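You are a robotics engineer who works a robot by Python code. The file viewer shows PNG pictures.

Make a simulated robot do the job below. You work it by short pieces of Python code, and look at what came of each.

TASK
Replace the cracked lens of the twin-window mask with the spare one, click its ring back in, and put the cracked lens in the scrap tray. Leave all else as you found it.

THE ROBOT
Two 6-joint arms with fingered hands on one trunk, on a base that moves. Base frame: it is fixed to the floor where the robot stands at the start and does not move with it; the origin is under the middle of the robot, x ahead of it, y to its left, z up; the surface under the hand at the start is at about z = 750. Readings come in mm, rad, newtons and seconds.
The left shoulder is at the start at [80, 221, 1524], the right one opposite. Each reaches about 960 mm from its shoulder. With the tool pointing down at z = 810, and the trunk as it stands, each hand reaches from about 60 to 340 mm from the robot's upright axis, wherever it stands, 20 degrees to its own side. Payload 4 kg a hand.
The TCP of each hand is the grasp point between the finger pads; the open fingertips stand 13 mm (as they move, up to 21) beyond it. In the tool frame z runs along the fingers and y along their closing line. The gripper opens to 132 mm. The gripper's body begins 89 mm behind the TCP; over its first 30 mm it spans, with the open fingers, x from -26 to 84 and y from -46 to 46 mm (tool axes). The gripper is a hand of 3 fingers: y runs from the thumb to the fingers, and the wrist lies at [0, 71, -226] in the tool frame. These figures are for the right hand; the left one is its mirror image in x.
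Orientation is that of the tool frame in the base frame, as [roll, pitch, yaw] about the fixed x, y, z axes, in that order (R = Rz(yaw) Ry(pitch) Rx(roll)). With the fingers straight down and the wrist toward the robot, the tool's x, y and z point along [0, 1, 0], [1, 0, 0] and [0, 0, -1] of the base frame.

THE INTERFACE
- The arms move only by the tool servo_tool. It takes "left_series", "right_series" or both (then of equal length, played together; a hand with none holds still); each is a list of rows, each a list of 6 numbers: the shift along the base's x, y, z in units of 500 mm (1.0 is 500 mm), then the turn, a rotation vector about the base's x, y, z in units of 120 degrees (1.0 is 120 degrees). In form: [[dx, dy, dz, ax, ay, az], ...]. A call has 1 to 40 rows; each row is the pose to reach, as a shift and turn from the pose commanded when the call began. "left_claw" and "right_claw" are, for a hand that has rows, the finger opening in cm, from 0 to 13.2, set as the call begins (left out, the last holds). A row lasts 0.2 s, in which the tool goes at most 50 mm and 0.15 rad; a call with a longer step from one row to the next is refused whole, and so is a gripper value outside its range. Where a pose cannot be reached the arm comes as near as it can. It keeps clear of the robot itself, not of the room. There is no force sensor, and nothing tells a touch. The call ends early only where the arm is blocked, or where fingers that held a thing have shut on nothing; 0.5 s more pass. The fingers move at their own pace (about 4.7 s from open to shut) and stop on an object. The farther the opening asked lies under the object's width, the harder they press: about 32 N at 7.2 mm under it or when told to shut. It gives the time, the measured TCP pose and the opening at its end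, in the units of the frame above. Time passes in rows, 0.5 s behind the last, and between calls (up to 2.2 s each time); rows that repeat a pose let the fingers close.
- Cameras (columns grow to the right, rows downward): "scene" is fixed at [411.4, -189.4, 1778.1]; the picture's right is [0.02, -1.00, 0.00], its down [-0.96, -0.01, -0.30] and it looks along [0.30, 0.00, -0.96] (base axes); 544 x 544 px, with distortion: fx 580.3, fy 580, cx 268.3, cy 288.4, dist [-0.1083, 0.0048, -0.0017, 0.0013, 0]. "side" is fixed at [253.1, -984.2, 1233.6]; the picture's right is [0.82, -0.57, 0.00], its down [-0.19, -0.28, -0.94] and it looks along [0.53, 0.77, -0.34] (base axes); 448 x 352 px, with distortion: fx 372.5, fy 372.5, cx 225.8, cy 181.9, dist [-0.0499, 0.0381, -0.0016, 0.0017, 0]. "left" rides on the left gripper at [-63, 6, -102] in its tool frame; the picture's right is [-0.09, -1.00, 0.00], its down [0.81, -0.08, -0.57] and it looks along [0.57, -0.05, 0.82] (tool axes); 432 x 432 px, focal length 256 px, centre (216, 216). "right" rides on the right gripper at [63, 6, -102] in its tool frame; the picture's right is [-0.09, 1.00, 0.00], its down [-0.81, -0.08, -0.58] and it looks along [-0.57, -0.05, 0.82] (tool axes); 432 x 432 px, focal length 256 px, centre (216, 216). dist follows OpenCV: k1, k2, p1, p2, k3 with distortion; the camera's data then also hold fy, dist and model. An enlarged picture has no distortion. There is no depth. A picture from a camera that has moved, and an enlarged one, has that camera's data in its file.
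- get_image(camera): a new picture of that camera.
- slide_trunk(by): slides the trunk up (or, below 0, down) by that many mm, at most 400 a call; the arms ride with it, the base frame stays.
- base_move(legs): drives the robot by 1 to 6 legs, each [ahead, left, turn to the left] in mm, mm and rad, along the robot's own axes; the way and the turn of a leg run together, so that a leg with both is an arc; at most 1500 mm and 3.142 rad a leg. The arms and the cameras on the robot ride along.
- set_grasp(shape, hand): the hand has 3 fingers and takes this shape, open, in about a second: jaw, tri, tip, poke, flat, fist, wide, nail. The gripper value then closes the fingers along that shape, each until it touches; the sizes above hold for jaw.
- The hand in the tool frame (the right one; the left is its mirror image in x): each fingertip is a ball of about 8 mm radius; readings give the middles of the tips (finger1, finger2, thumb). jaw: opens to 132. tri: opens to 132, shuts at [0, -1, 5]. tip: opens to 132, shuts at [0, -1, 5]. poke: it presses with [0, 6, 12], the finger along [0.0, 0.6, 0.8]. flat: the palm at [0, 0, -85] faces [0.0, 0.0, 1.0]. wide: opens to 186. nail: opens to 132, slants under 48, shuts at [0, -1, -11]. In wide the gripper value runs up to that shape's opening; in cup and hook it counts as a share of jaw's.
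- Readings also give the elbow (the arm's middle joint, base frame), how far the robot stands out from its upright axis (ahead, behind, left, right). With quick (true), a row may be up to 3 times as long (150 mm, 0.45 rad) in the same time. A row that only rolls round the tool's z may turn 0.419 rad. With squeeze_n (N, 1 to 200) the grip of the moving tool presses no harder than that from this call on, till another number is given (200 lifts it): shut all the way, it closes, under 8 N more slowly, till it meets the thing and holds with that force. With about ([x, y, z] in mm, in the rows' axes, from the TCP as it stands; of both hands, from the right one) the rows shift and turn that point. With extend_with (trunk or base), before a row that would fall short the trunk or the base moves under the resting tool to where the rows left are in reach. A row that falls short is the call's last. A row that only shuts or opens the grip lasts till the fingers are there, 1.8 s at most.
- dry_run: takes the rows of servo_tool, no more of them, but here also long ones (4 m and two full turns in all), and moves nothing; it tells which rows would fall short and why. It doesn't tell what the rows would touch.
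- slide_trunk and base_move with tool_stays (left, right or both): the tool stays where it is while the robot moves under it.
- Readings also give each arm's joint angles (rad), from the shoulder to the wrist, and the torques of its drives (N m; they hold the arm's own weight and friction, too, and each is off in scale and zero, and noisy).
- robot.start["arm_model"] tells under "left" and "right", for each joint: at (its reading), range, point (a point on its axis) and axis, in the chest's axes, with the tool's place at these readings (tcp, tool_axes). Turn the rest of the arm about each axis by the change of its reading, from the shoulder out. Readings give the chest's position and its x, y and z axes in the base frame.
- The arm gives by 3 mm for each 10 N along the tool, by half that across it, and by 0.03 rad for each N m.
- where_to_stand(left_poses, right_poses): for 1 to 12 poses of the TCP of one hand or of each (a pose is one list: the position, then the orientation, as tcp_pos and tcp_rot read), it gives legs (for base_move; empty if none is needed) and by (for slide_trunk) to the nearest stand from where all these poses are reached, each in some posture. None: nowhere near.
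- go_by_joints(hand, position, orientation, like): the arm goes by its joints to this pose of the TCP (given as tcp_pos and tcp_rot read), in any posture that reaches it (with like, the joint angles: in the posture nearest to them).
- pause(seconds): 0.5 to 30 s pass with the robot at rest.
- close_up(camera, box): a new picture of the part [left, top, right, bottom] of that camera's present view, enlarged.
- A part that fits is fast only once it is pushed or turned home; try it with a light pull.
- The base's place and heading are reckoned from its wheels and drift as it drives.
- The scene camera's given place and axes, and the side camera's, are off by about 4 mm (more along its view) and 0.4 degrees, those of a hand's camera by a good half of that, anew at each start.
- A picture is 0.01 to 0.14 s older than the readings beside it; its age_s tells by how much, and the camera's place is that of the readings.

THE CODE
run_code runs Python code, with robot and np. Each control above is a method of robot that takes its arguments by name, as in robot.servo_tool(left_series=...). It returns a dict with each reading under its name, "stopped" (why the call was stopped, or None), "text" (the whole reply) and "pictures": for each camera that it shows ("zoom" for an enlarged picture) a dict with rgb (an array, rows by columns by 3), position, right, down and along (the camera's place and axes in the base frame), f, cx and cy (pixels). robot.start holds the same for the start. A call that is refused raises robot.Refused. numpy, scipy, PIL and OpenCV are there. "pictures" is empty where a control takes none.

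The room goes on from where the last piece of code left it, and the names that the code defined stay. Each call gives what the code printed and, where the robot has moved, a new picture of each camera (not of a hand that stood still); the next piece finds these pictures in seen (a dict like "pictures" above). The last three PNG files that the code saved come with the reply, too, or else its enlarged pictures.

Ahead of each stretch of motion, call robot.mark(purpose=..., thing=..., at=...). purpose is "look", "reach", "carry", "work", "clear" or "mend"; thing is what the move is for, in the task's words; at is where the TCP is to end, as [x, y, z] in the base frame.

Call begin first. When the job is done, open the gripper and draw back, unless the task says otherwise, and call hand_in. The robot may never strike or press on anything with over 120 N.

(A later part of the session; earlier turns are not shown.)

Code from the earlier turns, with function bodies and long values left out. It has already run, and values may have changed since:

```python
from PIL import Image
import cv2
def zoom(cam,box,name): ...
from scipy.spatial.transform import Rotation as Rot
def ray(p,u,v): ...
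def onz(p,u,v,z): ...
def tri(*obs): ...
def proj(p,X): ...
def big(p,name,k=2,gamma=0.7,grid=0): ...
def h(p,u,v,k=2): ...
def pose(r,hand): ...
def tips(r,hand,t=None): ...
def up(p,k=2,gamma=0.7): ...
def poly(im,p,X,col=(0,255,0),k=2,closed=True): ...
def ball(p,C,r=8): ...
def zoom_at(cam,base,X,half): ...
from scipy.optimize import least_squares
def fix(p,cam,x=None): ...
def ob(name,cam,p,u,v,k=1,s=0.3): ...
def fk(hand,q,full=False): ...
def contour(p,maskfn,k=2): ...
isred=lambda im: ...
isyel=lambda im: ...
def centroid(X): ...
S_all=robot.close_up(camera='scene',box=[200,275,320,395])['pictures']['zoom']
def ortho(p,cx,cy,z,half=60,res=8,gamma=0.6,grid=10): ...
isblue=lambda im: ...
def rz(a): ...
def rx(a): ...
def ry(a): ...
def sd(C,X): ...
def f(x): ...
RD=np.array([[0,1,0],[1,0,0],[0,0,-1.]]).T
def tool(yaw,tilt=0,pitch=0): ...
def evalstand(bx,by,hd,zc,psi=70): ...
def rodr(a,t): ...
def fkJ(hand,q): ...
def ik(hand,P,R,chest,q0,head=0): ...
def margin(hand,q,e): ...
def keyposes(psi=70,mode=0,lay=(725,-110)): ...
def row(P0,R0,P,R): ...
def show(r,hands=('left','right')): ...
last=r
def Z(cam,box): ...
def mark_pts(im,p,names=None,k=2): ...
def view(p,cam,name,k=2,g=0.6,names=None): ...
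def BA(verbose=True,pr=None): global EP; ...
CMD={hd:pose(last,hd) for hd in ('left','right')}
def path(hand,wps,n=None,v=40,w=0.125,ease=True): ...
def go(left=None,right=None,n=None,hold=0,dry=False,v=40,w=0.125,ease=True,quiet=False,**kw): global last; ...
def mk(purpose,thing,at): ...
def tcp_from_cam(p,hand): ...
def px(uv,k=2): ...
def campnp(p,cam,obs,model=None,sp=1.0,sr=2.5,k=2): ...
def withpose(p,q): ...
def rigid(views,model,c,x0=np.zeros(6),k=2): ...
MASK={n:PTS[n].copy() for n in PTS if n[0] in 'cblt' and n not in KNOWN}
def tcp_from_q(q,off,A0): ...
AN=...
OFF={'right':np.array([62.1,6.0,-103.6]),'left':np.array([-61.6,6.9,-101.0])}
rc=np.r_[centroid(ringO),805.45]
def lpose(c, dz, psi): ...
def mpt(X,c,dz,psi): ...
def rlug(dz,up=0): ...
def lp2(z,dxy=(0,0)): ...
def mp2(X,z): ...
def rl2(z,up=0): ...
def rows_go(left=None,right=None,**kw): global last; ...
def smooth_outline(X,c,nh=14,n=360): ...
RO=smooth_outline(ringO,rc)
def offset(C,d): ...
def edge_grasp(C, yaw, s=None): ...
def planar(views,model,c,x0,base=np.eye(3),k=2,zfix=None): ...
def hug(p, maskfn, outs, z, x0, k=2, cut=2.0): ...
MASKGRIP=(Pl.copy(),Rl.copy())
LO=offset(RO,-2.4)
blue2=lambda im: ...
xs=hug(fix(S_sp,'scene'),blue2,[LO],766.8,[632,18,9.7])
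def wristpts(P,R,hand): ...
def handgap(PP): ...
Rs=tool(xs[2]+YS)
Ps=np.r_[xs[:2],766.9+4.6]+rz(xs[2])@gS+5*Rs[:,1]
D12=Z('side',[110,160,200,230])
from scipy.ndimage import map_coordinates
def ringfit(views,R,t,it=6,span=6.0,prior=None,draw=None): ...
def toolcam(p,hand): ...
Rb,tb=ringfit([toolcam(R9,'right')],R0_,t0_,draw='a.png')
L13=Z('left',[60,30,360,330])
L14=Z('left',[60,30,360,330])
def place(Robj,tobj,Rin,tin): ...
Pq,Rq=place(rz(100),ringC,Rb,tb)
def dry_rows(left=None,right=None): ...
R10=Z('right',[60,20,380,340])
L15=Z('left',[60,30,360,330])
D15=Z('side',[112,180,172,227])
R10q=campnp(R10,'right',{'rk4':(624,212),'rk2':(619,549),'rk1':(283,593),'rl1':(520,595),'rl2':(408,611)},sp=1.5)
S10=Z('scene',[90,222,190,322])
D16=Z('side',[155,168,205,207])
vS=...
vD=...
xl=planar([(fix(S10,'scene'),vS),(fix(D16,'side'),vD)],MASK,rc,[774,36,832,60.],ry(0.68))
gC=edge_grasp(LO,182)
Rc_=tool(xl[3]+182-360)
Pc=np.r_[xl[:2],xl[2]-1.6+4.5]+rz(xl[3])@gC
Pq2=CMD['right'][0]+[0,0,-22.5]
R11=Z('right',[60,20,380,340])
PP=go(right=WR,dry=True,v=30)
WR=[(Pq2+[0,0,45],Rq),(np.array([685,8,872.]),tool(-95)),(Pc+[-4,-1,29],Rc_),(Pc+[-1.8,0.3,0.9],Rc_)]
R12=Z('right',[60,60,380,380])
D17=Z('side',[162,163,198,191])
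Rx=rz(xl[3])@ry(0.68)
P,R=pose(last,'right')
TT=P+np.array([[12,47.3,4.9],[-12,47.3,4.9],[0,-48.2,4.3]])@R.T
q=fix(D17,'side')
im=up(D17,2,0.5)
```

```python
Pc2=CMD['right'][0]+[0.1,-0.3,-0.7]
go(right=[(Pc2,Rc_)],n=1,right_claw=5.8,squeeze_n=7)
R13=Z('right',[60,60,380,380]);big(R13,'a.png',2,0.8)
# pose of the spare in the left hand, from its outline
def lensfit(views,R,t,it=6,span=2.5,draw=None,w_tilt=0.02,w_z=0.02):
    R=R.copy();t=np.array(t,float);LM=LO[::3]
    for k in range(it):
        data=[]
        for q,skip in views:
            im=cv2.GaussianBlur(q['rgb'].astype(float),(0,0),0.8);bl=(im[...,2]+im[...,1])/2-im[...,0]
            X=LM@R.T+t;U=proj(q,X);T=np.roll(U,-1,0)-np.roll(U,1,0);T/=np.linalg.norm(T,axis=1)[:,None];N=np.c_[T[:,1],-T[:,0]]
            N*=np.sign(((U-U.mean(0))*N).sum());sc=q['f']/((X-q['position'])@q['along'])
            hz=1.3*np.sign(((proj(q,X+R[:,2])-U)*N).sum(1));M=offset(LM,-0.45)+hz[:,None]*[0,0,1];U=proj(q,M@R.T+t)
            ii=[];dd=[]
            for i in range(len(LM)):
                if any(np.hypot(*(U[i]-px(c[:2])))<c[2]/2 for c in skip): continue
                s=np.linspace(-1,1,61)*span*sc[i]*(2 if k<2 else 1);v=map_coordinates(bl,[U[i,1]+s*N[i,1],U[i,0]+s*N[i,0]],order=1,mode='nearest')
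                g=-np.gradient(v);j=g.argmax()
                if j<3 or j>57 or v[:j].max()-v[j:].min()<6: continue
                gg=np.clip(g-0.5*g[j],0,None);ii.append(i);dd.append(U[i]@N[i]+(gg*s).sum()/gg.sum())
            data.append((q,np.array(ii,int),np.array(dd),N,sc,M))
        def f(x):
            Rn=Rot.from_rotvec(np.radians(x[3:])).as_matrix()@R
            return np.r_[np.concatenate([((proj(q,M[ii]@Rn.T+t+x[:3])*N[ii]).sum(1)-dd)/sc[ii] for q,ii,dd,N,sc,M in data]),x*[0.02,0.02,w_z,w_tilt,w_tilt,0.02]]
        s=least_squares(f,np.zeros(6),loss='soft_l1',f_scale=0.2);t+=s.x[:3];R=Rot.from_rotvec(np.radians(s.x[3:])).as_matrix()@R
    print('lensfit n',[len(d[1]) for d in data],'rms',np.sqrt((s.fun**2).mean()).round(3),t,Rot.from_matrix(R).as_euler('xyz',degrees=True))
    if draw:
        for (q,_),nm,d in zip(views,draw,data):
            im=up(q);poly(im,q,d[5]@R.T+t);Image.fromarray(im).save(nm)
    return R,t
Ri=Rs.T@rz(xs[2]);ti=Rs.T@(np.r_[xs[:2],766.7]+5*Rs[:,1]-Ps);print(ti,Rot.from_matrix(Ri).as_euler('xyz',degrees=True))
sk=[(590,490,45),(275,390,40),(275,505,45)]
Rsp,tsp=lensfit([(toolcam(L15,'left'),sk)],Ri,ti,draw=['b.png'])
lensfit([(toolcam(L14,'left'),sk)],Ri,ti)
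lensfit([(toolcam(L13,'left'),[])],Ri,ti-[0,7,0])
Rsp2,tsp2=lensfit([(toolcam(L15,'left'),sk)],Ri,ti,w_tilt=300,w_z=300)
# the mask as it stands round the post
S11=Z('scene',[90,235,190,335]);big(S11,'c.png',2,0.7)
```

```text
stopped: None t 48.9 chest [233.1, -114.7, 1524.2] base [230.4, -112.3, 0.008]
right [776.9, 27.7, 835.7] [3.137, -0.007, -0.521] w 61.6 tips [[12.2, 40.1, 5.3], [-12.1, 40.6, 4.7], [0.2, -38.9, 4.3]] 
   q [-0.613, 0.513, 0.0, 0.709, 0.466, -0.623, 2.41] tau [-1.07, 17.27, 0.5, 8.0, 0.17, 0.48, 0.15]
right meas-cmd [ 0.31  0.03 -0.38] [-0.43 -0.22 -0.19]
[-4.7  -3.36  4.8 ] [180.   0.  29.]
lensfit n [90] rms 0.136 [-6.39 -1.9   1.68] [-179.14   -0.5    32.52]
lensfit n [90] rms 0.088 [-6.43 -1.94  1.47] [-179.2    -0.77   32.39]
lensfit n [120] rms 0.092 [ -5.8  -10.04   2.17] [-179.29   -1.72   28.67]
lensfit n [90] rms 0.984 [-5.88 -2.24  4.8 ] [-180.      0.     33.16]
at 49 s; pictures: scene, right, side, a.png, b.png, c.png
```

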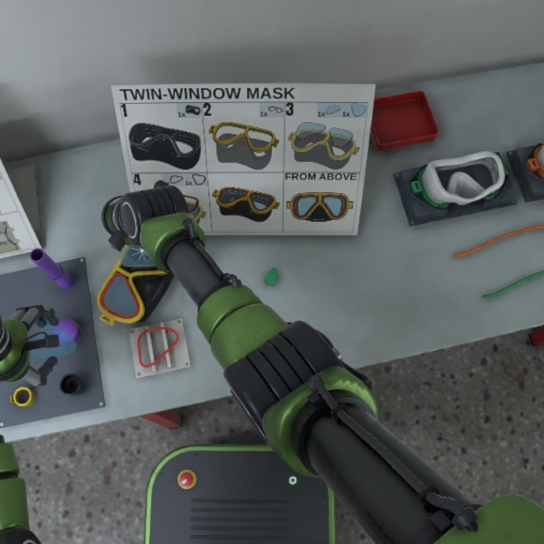

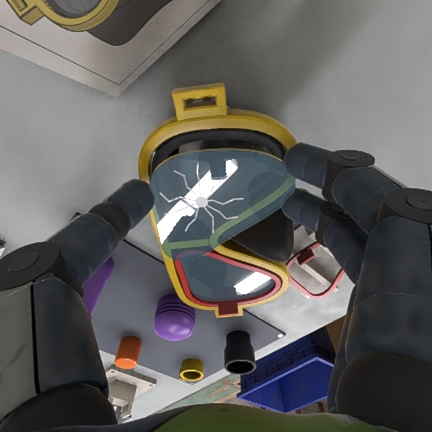

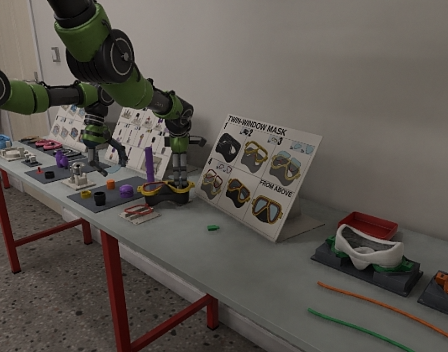

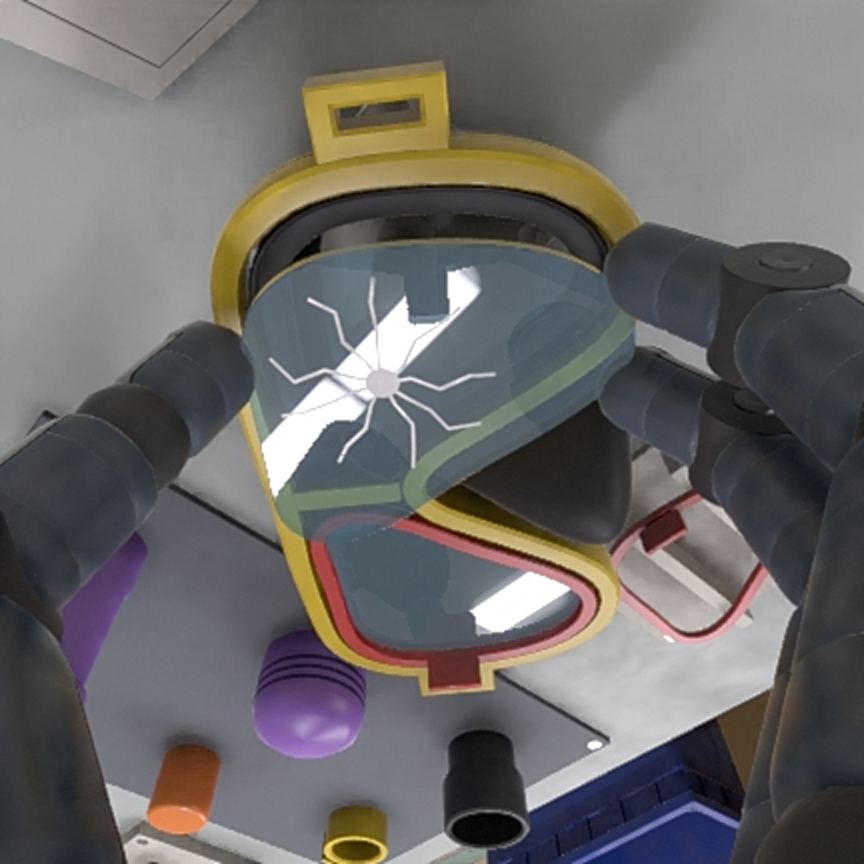

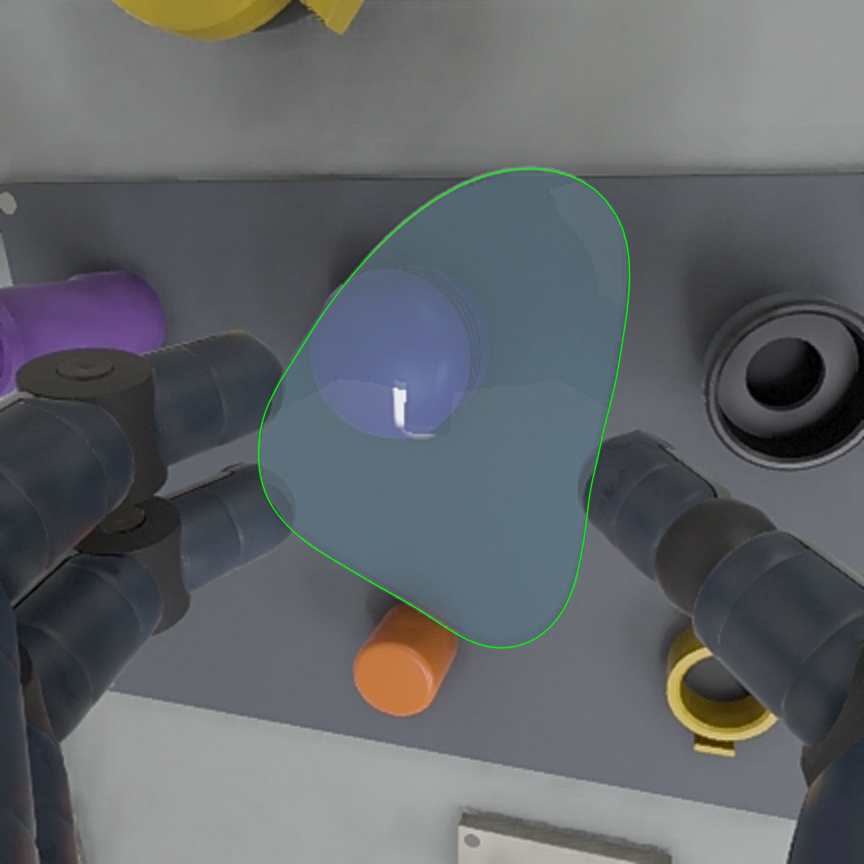

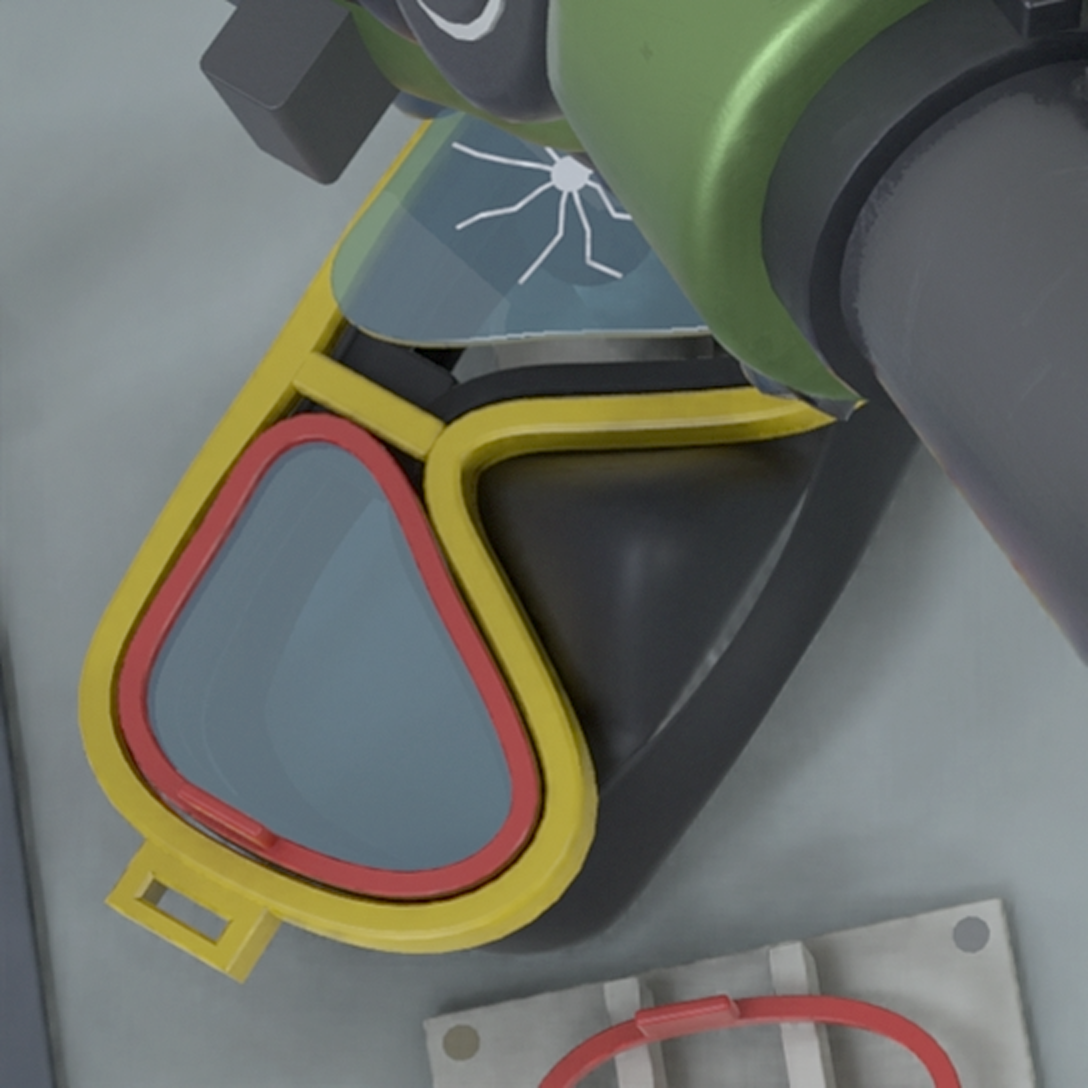

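```python
LO=offset(RO,-1.8)
Rt0,tt0=lensfit([(toolcam(L13,'left'),[])],Ri,ti-[0,7,0])
Rsp,tsp=lensfit([(toolcam(L15,'left'),sk)],Ri,ti)
Sa=fix(S_all,'scene')
MASK['llF']=onz(Sa,31.5,221,806.7);MASK['llN']=onz(Sa,31,281,806.2);print(MASK['llF'],MASK['llN'])
Rk3,tk3=rigid([(fix(S10,'scene'),{'lugF':(707,116),'lugN':(828,178),'brF':(304,508)}),(fix(S11,'scene'),{'brF':(304,368),'brN':(435,441),'llF':(106,901),'llN':(229,971),'ltF':(179,794),'ltN':(263,838)}),
 (fix(D16,'side'),{'lugF':(706,253),'lugN':(710,300),'lugNb':(712,348),'brF':(208,240)}),(fix(D12,'side'),{'llF':(281,266),'llN':(272,291),'ltN':(339,251),'ltF':(342,234)})],MASK,rc,np.r_[128,250,5,0,0,60.])
print(Rk3@rc+tk3,Rot.from_matrix(Rk3).as_euler('xyz',degrees=True))
yawM=Rot.from_matrix(Rk3).as_euler('xyz',degrees=True)[2]
Pp,Rp=place(rz(yawM),[774.8,35.8,831.6],Rsp,tsp);print(Pp,Rot.from_matrix(Rp@RD.T).as_euler('xyz',degrees=True))
WR=[(Pc2+[0,0,20],Rc_),(np.array([768,-40,868.]),tool(-120)),(np.array([745,-250,860.]),tool(-125)),(np.array([745,-430,840.]),tool(-135))]
WL=[(np.array([665,105,880.]),tool(5,-7,-13)),(Pp+[-15,6,38],rz(2)@ry(-3)@Rp),(Pp+[0,0,16],Rp)]
Rrows=list(zip(*path('right',WR,18)));Lrows=[CMD['left']]*6+list(zip(*path('left',WL,12)))
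dry_rows(Lrows+[(Pp,Rp)],Rrows+[Rrows[-1]])
```

```text
lensfit n [120] rms 0.115 [ -4.74 -10.41   4.65] [-179.25   -0.52   28.89]
lensfit n [89] rms 0.15 [-5.34 -2.12  4.27] [-178.96    0.9    32.73]
[653.55 -79.92 806.7 ] [630.17 -80.65 806.2 ]
rigid [127.16 249.15   4.64  -1.58  -2.6   59.53] rms 0.5404267703801415
[773.68  34.67 810.09] [-2.55 -1.4  59.58]
[776.67  41.32 835.76] [-1.32 -0.39  2.3 ]
left margins [ 0.05  0.05  0.05  0.05  0.05  0.05  0.04  0.02 -0.01 -0.03 -0.04 -0.06 -0.07 -0.06 -0.05 -0.02  0.06  0.1   0.06] q [-0.12  0.62  0.    0.51  0.12 -1.81  0.13] max step 26.6 0.04279454029526431
right margins [0.28 0.37 0.46 0.58 0.62 0.66 0.7  0.76 0.82 0.88 0.92 0.89 0.87 0.85 0.84 0.83 0.83 0.83 0.83] q [ 0.37  0.11  0.    1.3   0.69 -1.18  1.8 ] max step 39.0 0.03224091518092735
hand gap [138. 140. 150. 169. 189. 209. 227. 235. 238. 242. 251. 260. 272. 288. 306. 321. 328. 331. 328.]
left hand would fall short: row 10, 11, 12, 13, 14, 15, 16, 17, 18 (row 10: joint 5 at its end (1 is at the shoulder); short by 13.0 mm and 0.017 rad; no clear posture reaches the last pose from here; it does with the base 450.0 mm ahead and 0.0 to the left; it does with the tool turned by [-0.349, -0.384, 0.0] rad about the base axes; with extend_with the robot looks for a place from which the rows are in reach)
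left fingertips at the last pose, as now bent (base frame): [[810.0, 30.0, 831.0], [808.0, 54.0, 830.0], [744.0, 40.0, 831.0]]
right fingertips at the last pose, as now bent (base frame): [[726.0, -466.0, 835.0], [709.0, -449.0, 835.0], [773.0, -402.0, 836.0]]
at 49 s; pictures: scene, side
```

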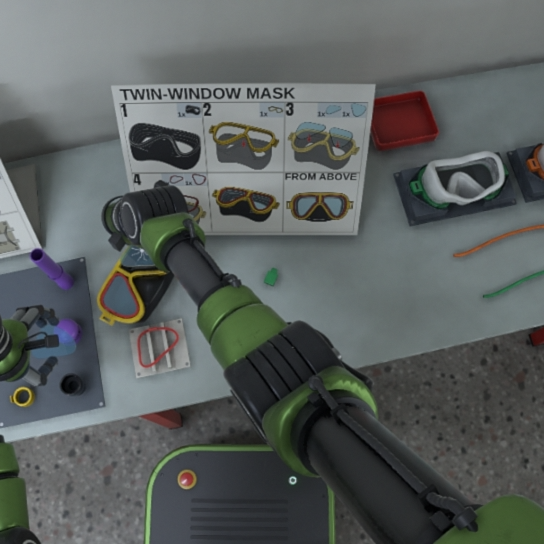

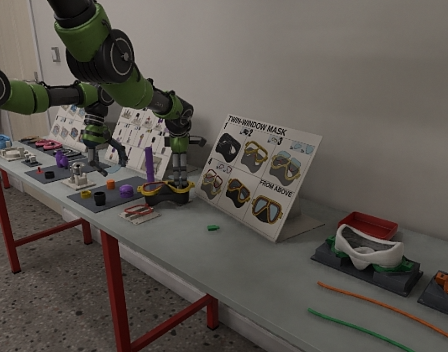

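```python
WL=[(np.array([665,105,868.]),tool(5,-7,-19)),(Pp+[-18,8,28],rz(2)@ry(-9)@Rp),(Pp+[0,0,12],Rp)]
Rrows=list(zip(*path('right',WR,18)));Lrows=[CMD['left']]*6+list(zip(*path('left',WL,12)))
dry_rows(Lrows+[(Pp,Rp)],Rrows+[Rrows[-1]])
for P,R in Lrows[6:]:
    X=(LO@Rsp.T+tsp)@R.T+P;th=P+R@[0,-34,15]
    print(P.round(0),'lens low',X[X[:,2].argmin()].round(0),'nail',th.round(0))
```

```text
left margins [0.05 0.05 0.05 0.05 0.05 0.05 0.05 0.06 0.07 0.08 0.08 0.06 0.04 0.04 0.04 0.06 0.1  0.12 0.06] q [-0.12  0.62  0.    0.51  0.12 -1.81  0.13] max step 30.2 0.07959088446690435
right margins [0.28 0.37 0.46 0.58 0.62 0.66 0.7  0.76 0.82 0.88 0.92 0.89 0.87 0.85 0.84 0.83 0.83 0.83 0.83] q [ 0.37  0.11  0.    1.3   0.69 -1.18  1.8 ] max step 39.0 0.03224091518092735
hand gap [138. 140. 150. 169. 189. 209. 227. 234. 235. 237. 244. 250. 261. 277. 298. 315. 326. 330. 328.]
every row is in reach
left fingertips at the last pose, as now bent (base frame): [[810.0, 30.0, 831.0], [808.0, 54.0, 830.0], [744.0, 40.0, 831.0]]
right fingertips at the last pose, as now bent (base frame): [[726.0, -466.0, 835.0], [709.0, -449.0, 835.0], [773.0, -402.0, 836.0]]
[608. 170. 863.] lens low [584. 195. 848.] nail [580. 164. 839.]
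[618. 156. 864.] lens low [594. 181. 849.] nail [590. 150. 840.]
[634. 136. 866.] lens low [609. 160. 852.] nail [606. 130. 842.]
[652. 117. 868.] lens low [627. 140. 853.] nail [625. 111. 843.]
[671. 100. 868.] lens low [646. 122. 854.] nail [644.  95. 843.]
[695.  84. 868.] lens low [670. 105. 855.] nail [667.  79. 844.]
[721.  69. 867.] lens low [695.  90. 856.] nail [692.  65. 844.]
[745.  56. 865.] lens low [718.  76. 856.] nail [714.  53. 844.]
[761.  48. 863.] lens low [734.  65. 855.] nail [729.  46. 843.]
[771.  44. 856.] lens low [744.  60. 851.] nail [738.  41. 839.]
[776.  42. 850.] lens low [749.  58. 845.] nail [742.  40. 834.]
[777.  41. 848.] lens low [756.   2. 844.] nail [743.  40. 833.]
at 49 s; pictures: scene, side
```

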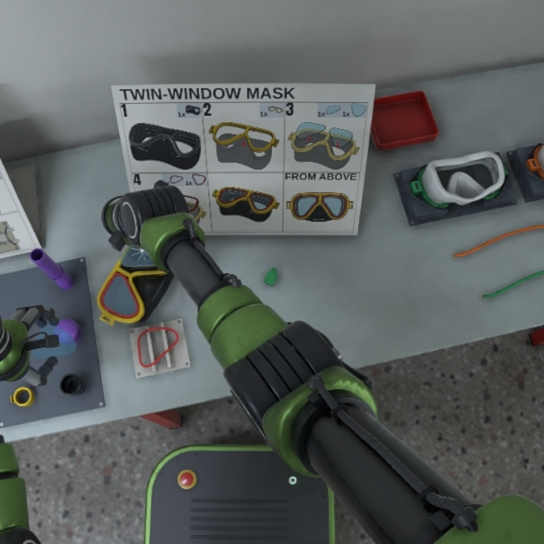

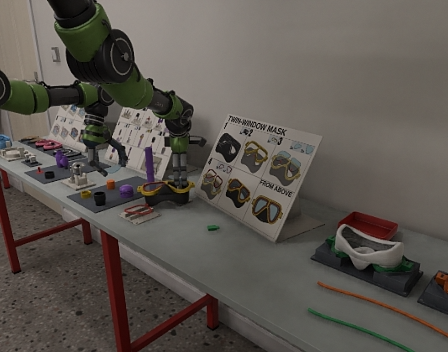

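```python
mk('carry','spare lens',Lrows[-1][0])
rows_go(Lrows,Rrows)
L16=Z('left',[60,30,360,330]);D18=Z('side',[155,163,205,202]);S12=Z('scene',[90,222,190,322])
view(L16,'left','a.png',names=['ptop','ps1','ps2','ps3','ps4']);big(D18,'b.png',2,0.5);big(S12,'c.png',2,0.7)
```

```text
stopped: None t 53.8 chest [233.5, -116.9, 1524.8] base [230.4, -112.3, 0.008]
left [776.7, 40.5, 845.9] [3.129, 0.025, 1.607] w 47.3 tips [[-12.7, 32.5, 4.5], [12.7, 32.1, 5.1], [0.0, -31.8, 3.6]] 
   q [-0.11, 0.546, 0.0, 0.688, 0.115, -1.906, 0.131] tau [-2.01, 18.6, 0.78, 5.77, -0.2, -0.63, 0.06]
right [745.4, -430.2, 840.5] [3.134, -0.003, -0.784] w 61.4 tips [[12.2, 40.1, 5.3], [-12.1, 40.6, 4.7], [0.2, -38.9, 4.3]] 
   q [0.361, 0.101, 0.0, 1.319, 0.677, -1.18, 1.81] tau [-1.49, 9.73, 0.31, 8.05, 0.41, 0.22, 0.12]
left meas-cmd [ 0.03 -0.82 -1.86] [-0.1  -0.33 -0.21]
right meas-cmd [ 0.4 -0.2  0.5] [-0.43  0.19  0.08]
at 54 s; pictures: scene, right, left, side, a.png, b.png, c.png
```

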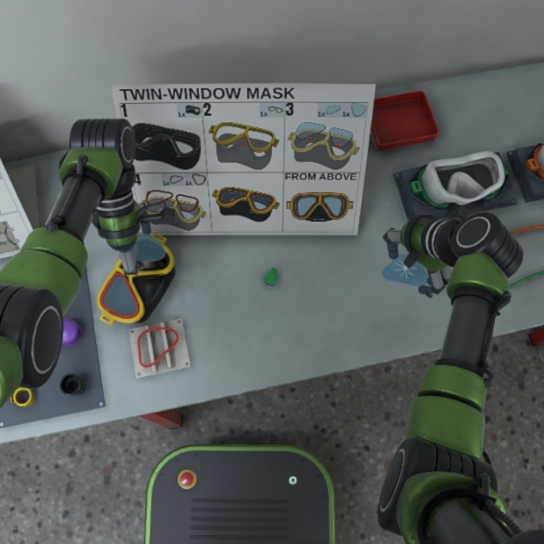

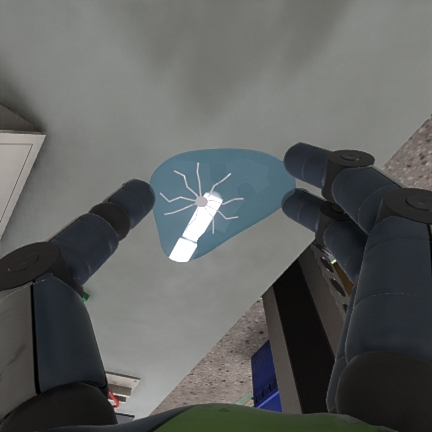

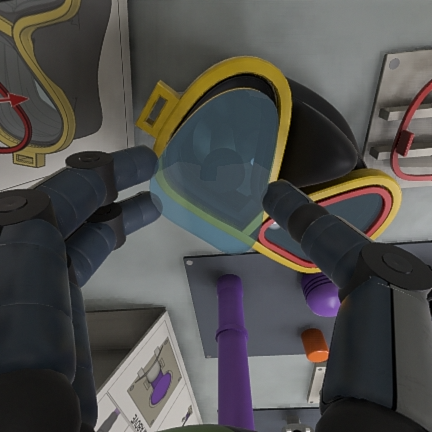

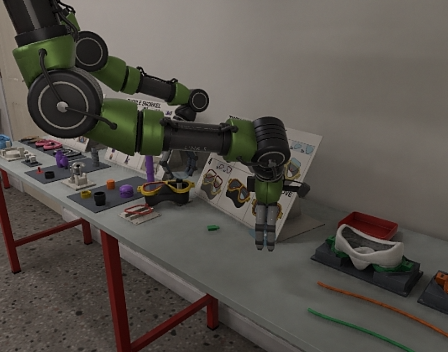

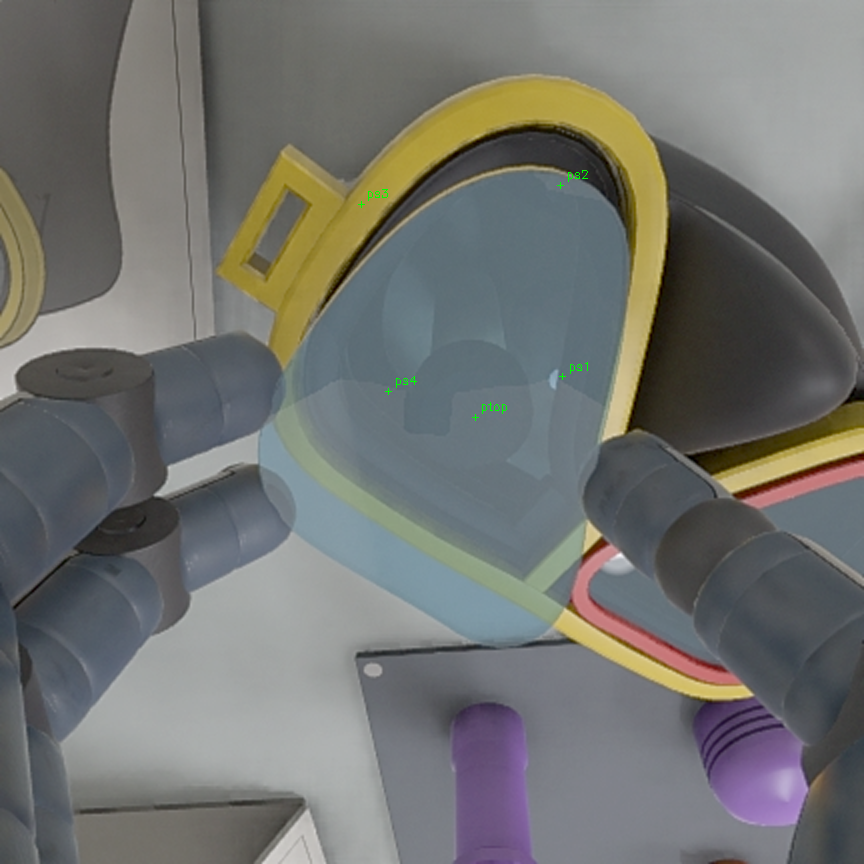

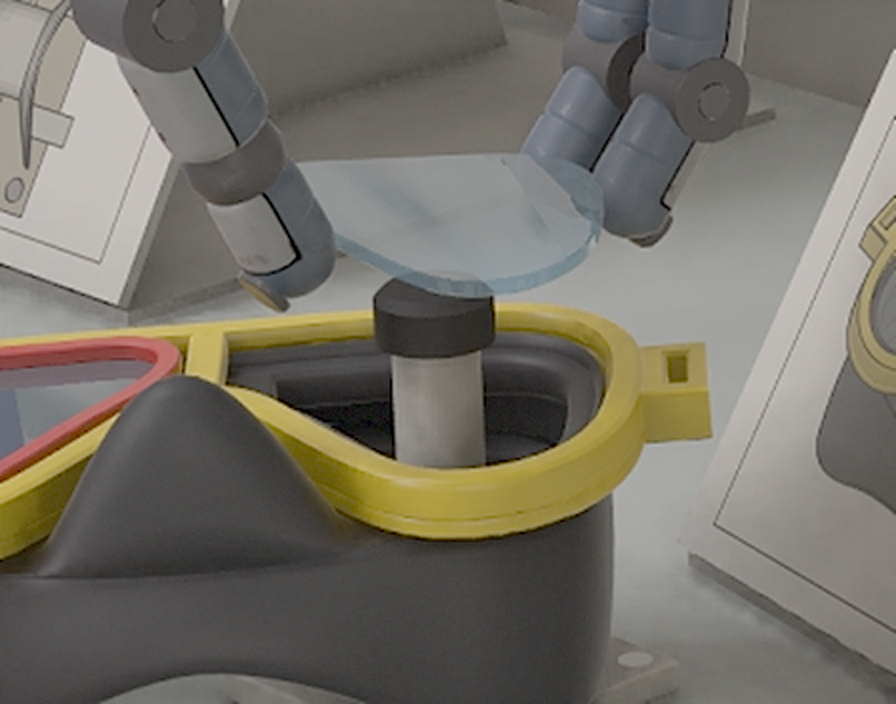

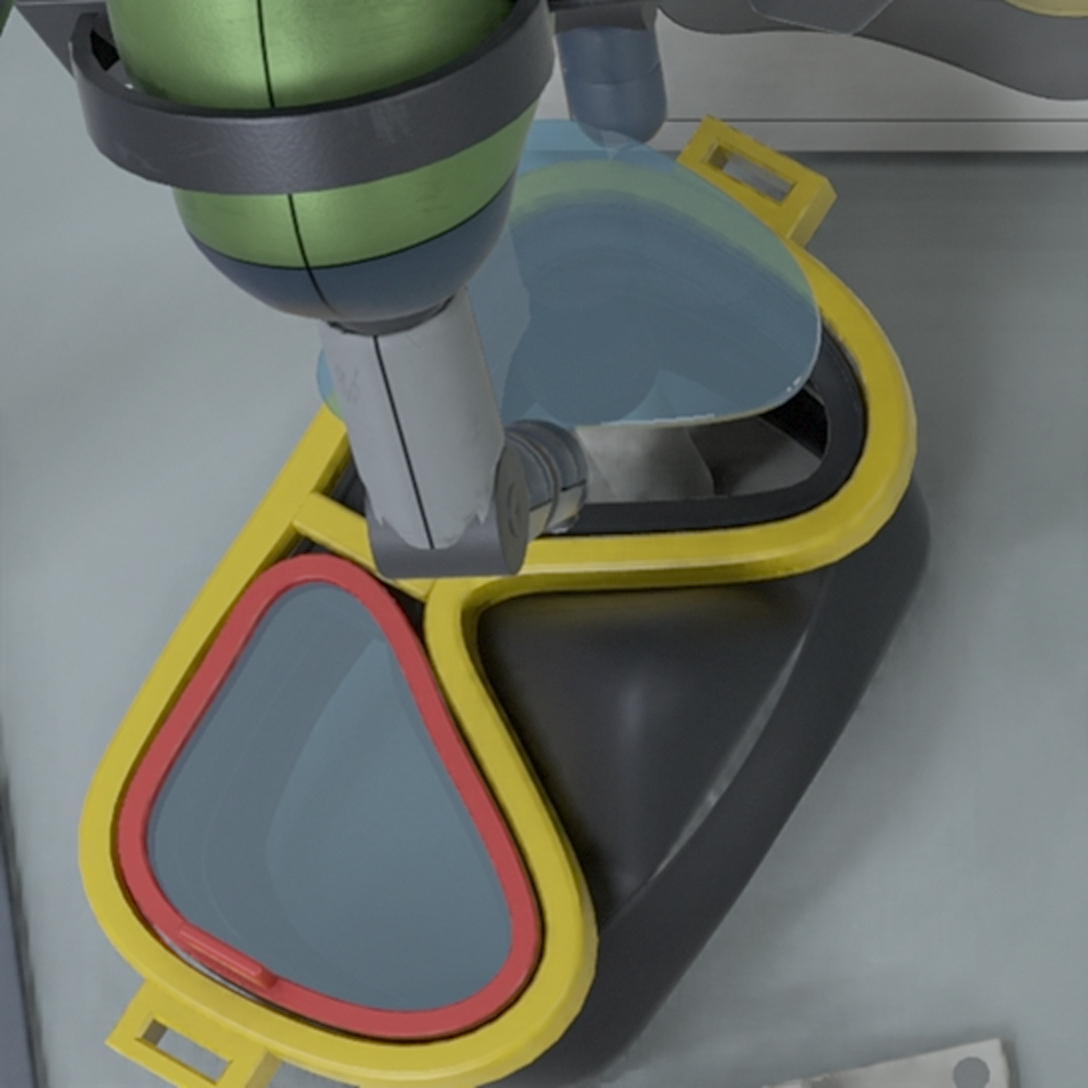

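```python
P,R=pose(last,'left')
Rw,tw=lensfit([(fix(D18,'side'),[(270,215,85),(560,150,35),(615,200,35)]),(fix(S12,'scene'),[(400,200,150),(420,380,95),(545,450,50),(615,120,45)])],R@Rsp,P+R@tsp,draw=['a.png','b.png'])
Rw0,tw0=lensfit([(fix(D16,'side'),[]),(fix(S10,'scene'),[])],rz(58.4),[774,35,831.5])
print(Rot.from_matrix(R@Rsp).as_euler('xyz',degrees=True),P+R@tsp)
```

```text
lensfit n [60, 59] rms 0.523 [777.49  35.22 843.27] [-0.9   0.22 60.64]
lensfit n [118, 118] rms 0.628 [773.64  34.63 831.53] [ 0.62  0.71 57.85]
[-0.34 -0.08 59.36] [774.83  34.98 841.74]
at 54 s; pictures: a.png, b.png
```

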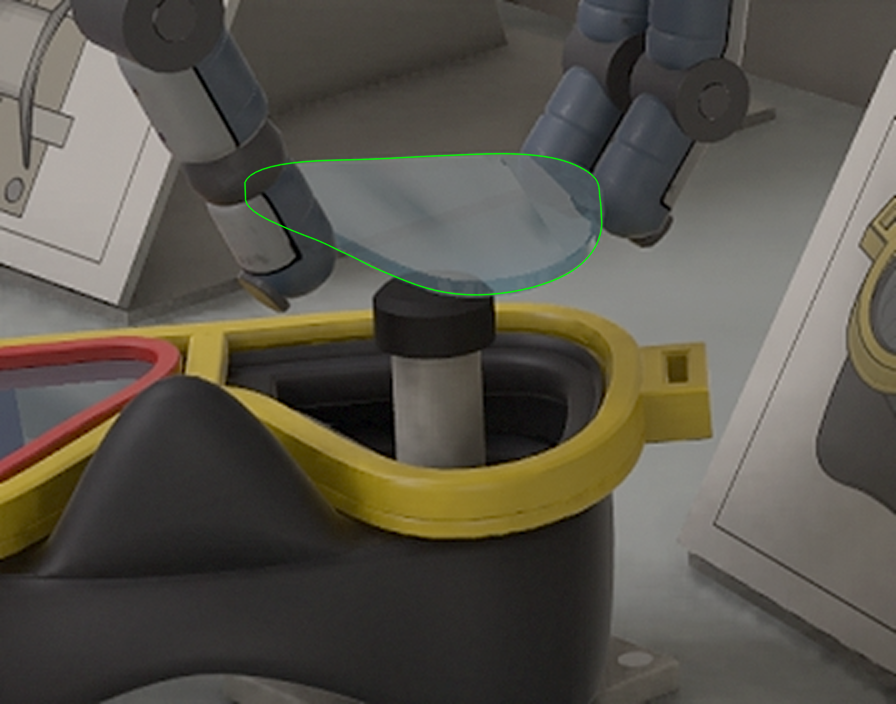

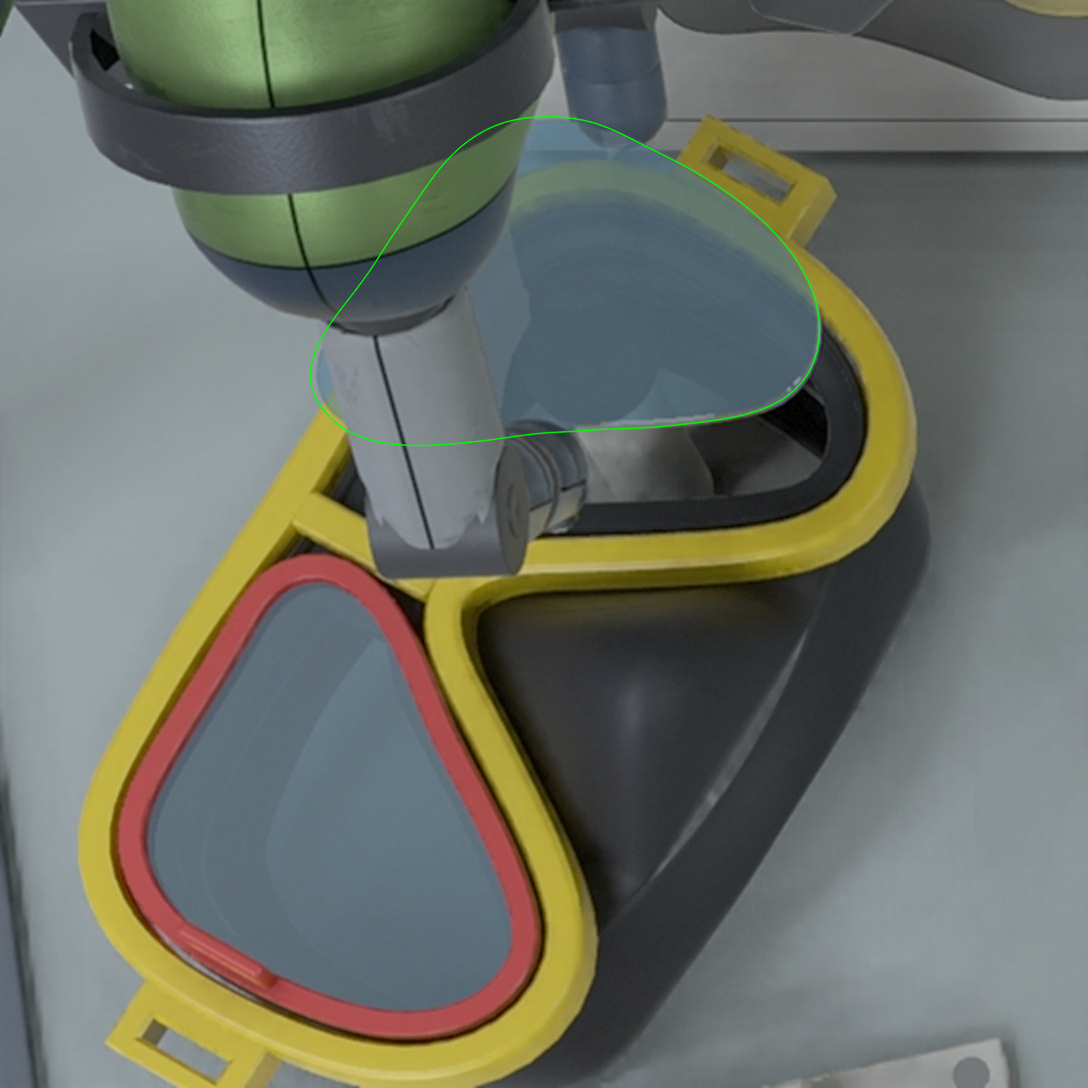

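```python
Pp2=CMD['left'][0]+[-2.7,0.4,-11.9];Rp2=rz(-0.5)@Rp
mk('carry','spare lens',Pp2)
go([(Pp2,Rp2)],n=4)
D19=Z('side',[155,163,205,202]);big(D19,'a.png',2,0.5)
Rw,tw=lensfit([(fix(D19,'side'),[(255,280,85),(550,215,35),(605,265,35)]),(fix(Z('scene',[90,222,190,322]),'scene'),[(420,240,150),(440,420,95),(565,490,50),(630,165,45)])],Rw,tw+[-2.7,0.4,-11.9])
```

```text
stopped: None t 55.0 chest [233.5, -116.9, 1524.9] base [230.4, -112.3, 0.008]
left [774.2, 41.1, 834.9] [3.137, 0.024, 1.599] w 47.3 tips [[-12.7, 32.5, 4.5], [12.7, 32.1, 5.1], [0.0, -31.8, 3.6]] 
   q [-0.11, 0.574, 0.0, 0.595, 0.106, -1.855, 0.115] tau [-1.59, 19.1, 0.58, 5.75, -0.29, -0.54, -0.06]
left meas-cmd [ 0.23 -0.62 -0.96] [-0.06  0.13 -0.18]
lensfit n [61, 55] rms 0.512 [773.89  36.78 831.54] [-0.65  0.32 60.77]
at 55 s; pictures: scene, left, side, a.png
```

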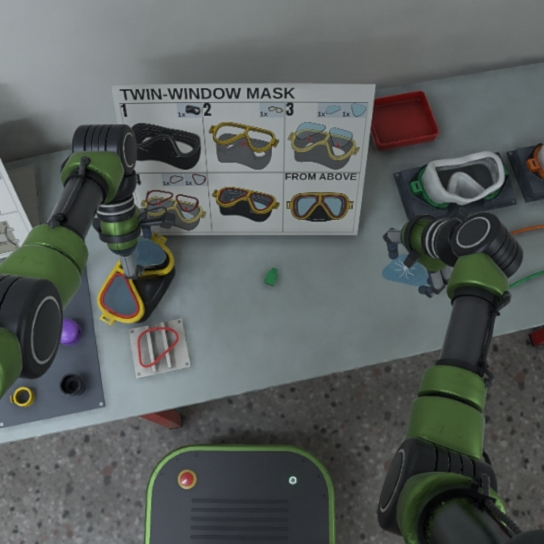

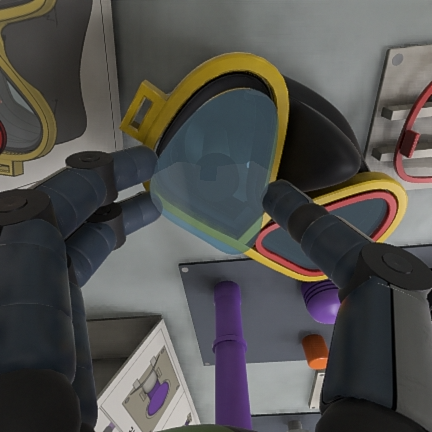

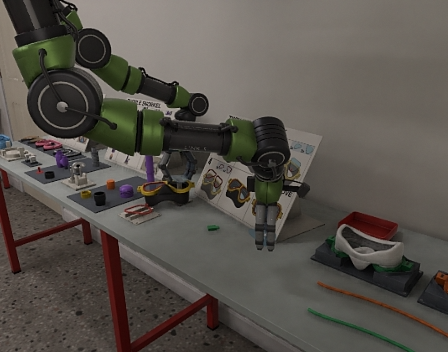

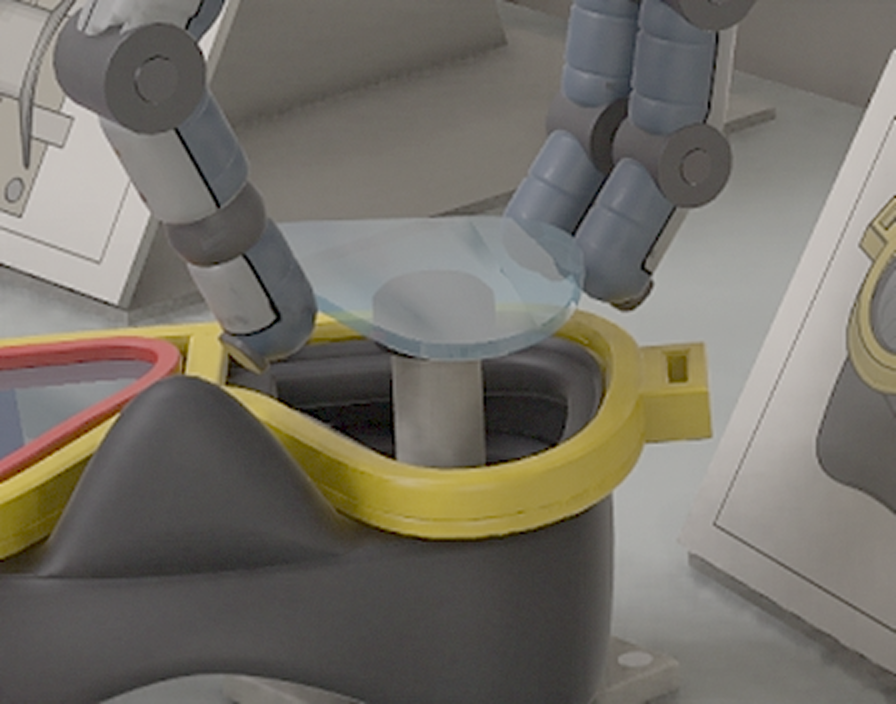

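```python
Pm2=MASKGRIP[0]+[-0.8,-1.5,0.3];Rm2=MASKGRIP[1];zb=-Rm2[:,2]
WL=[(Pp2+[-1,0,26],rz(2)@ry(-2)@Rp2),(np.array([728,56,872.]),tool(36,-27,-5)),(Pm2+zb*48+[0,0,8],Rm2),(Pm2+zb*14,Rm2)]
Lrows=[CMD['left']]*3+list(zip(*path('left',WL,17,25)))
dry_rows(Lrows+[(Pm2,Rm2)])
for P,R in Lrows[3:]:
    X=np.array([[12,61,5],[-12,61,5],[0,-62,4],[12,72,-45],[-12,72,-45]])@R.T+P
    print(((X[:3]-tk3)@Rk3).round(0).tolist(),'tube',np.linalg.norm(X[:,:2]-[741,195],axis=1).min().round(0))
```

```text
left margins [0.1  0.1  0.1  0.15 0.08 0.04 0.03 0.04 0.06 0.09 0.13 0.18 0.24 0.31 0.38 0.45 0.5  0.55 0.58 0.6  0.6 ] q [ 0.28  0.01  0.    1.05  1.08 -1.37  0.01] max step 17.6 0.11775442678249062
hand gap [329. 329. 329. 329. 332. 336. 346. 356. 367. 378. 390. 401. 403. 406. 408. 409. 407. 399. 393. 391. 384.]
every row is in reach
left fingertips at the last pose, as now bent (base frame): [[758.0, 72.0, 811.0], [744.0, 79.0, 793.0], [718.0, 20.0, 802.0]]
[[696.0, -257.0, 828.0], [676.0, -270.0, 828.0], [620.0, -160.0, 834.0]] tube 158.0
[[697.0, -257.0, 842.0], [677.0, -270.0, 842.0], [619.0, -161.0, 846.0]] tube 159.0
[[698.0, -255.0, 852.0], [679.0, -269.0, 853.0], [617.0, -162.0, 854.0]] tube 162.0
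[[701.0, -247.0, 856.0], [683.0, -263.0, 859.0], [612.0, -162.0, 856.0]] tube 154.0
[[703.0, -236.0, 860.0], [686.0, -253.0, 864.0], [605.0, -160.0, 858.0]] tube 139.0
[[703.0, -223.0, 862.0], [689.0, -241.0, 867.0], [599.0, -156.0, 860.0]] tube 122.0
[[704.0, -208.0, 863.0], [691.0, -228.0, 870.0], [594.0, -152.0, 861.0]] tube 104.0
[[704.0, -194.0, 863.0], [693.0, -214.0, 872.0], [589.0, -148.0, 862.0]] tube 88.0
[[704.0, -181.0, 862.0], [695.0, -201.0, 873.0], [585.0, -146.0, 864.0]] tube 75.0
[[703.0, -169.0, 860.0], [697.0, -188.0, 872.0], [582.0, -143.0, 862.0]] tube 64.0
[[702.0, -155.0, 855.0], [698.0, -175.0, 869.0], [580.0, -140.0, 859.0]] tube 57.0
[[701.0, -143.0, 847.0], [698.0, -162.0, 862.0], [578.0, -137.0, 853.0]] tube 55.0
[[700.0, -134.0, 837.0], [699.0, -151.0, 854.0], [577.0, -137.0, 846.0]] tube 58.0
[[699.0, -132.0, 825.0], [700.0, -148.0, 843.0], [576.0, -141.0, 837.0]] tube 59.0
[[699.0, -143.0, 812.0], [699.0, -159.0, 829.0], [576.0, -152.0, 824.0]] tube 59.0
[[699.0, -152.0, 802.0], [699.0, -168.0, 820.0], [576.0, -161.0, 814.0]] tube 60.0
[[699.0, -155.0, 799.0], [699.0, -171.0, 817.0], [576.0, -164.0, 811.0]] tube 60.0
at 55 s; pictures: scene, side
```

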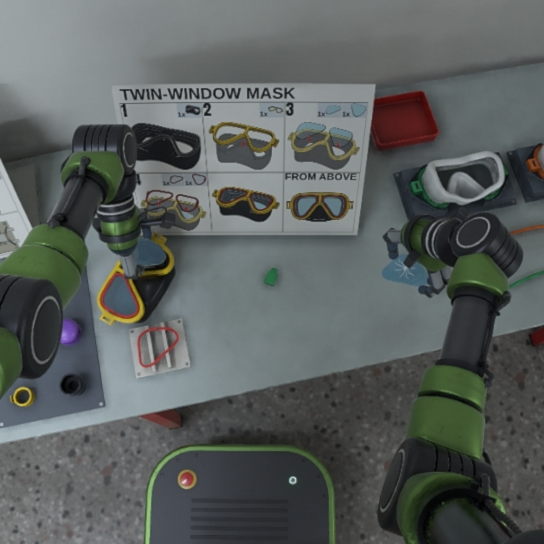

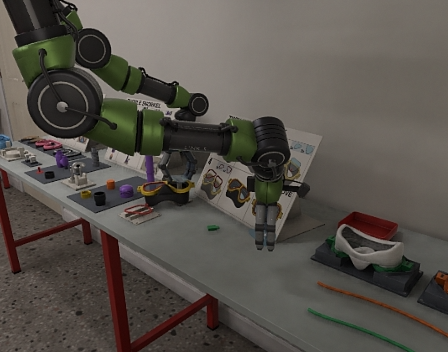

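```python
WL[-1]=(Pm2,Rm2)
Lrows=[CMD['left']]*3+list(zip(*path('left',WL,18,25)))
mk('reach','twin-window mask',Pm2)
rows_go(Lrows,left_claw=10.6)
L17=Z('left',[70,0,370,300]);D20=Z('side',[135,160,215,222]);S13=Z('scene',[90,222,190,322])
big(L17,'a.png',2,0.6);big(D20,'b.png',2,0.5);big(S13,'c.png',2,0.7)
```

```text
stopped: None t 60.7 chest [232.6, -116.3, 1524.3] base [230.4, -112.3, 0.008]
left [731.9, 52.5, 804.8] [3.121, 0.879, 2.607] w 107.1 tips [[-12.4, 60.2, 6.0], [12.2, 61.3, 4.7], [-0.1, -62.2, 3.6]] 
   q [0.288, 0.0, 0.0, 1.061, 1.082, -1.375, -0.002] tau [-2.54, 8.16, 0.6, 5.8, 0.41, -0.37, -0.18]
left meas-cmd [ 0.15  2.91 -0.54] [ 0.3  -0.41 -0.03]
at 61 s; pictures: scene, left, side, a.png, b.png, c.png
```

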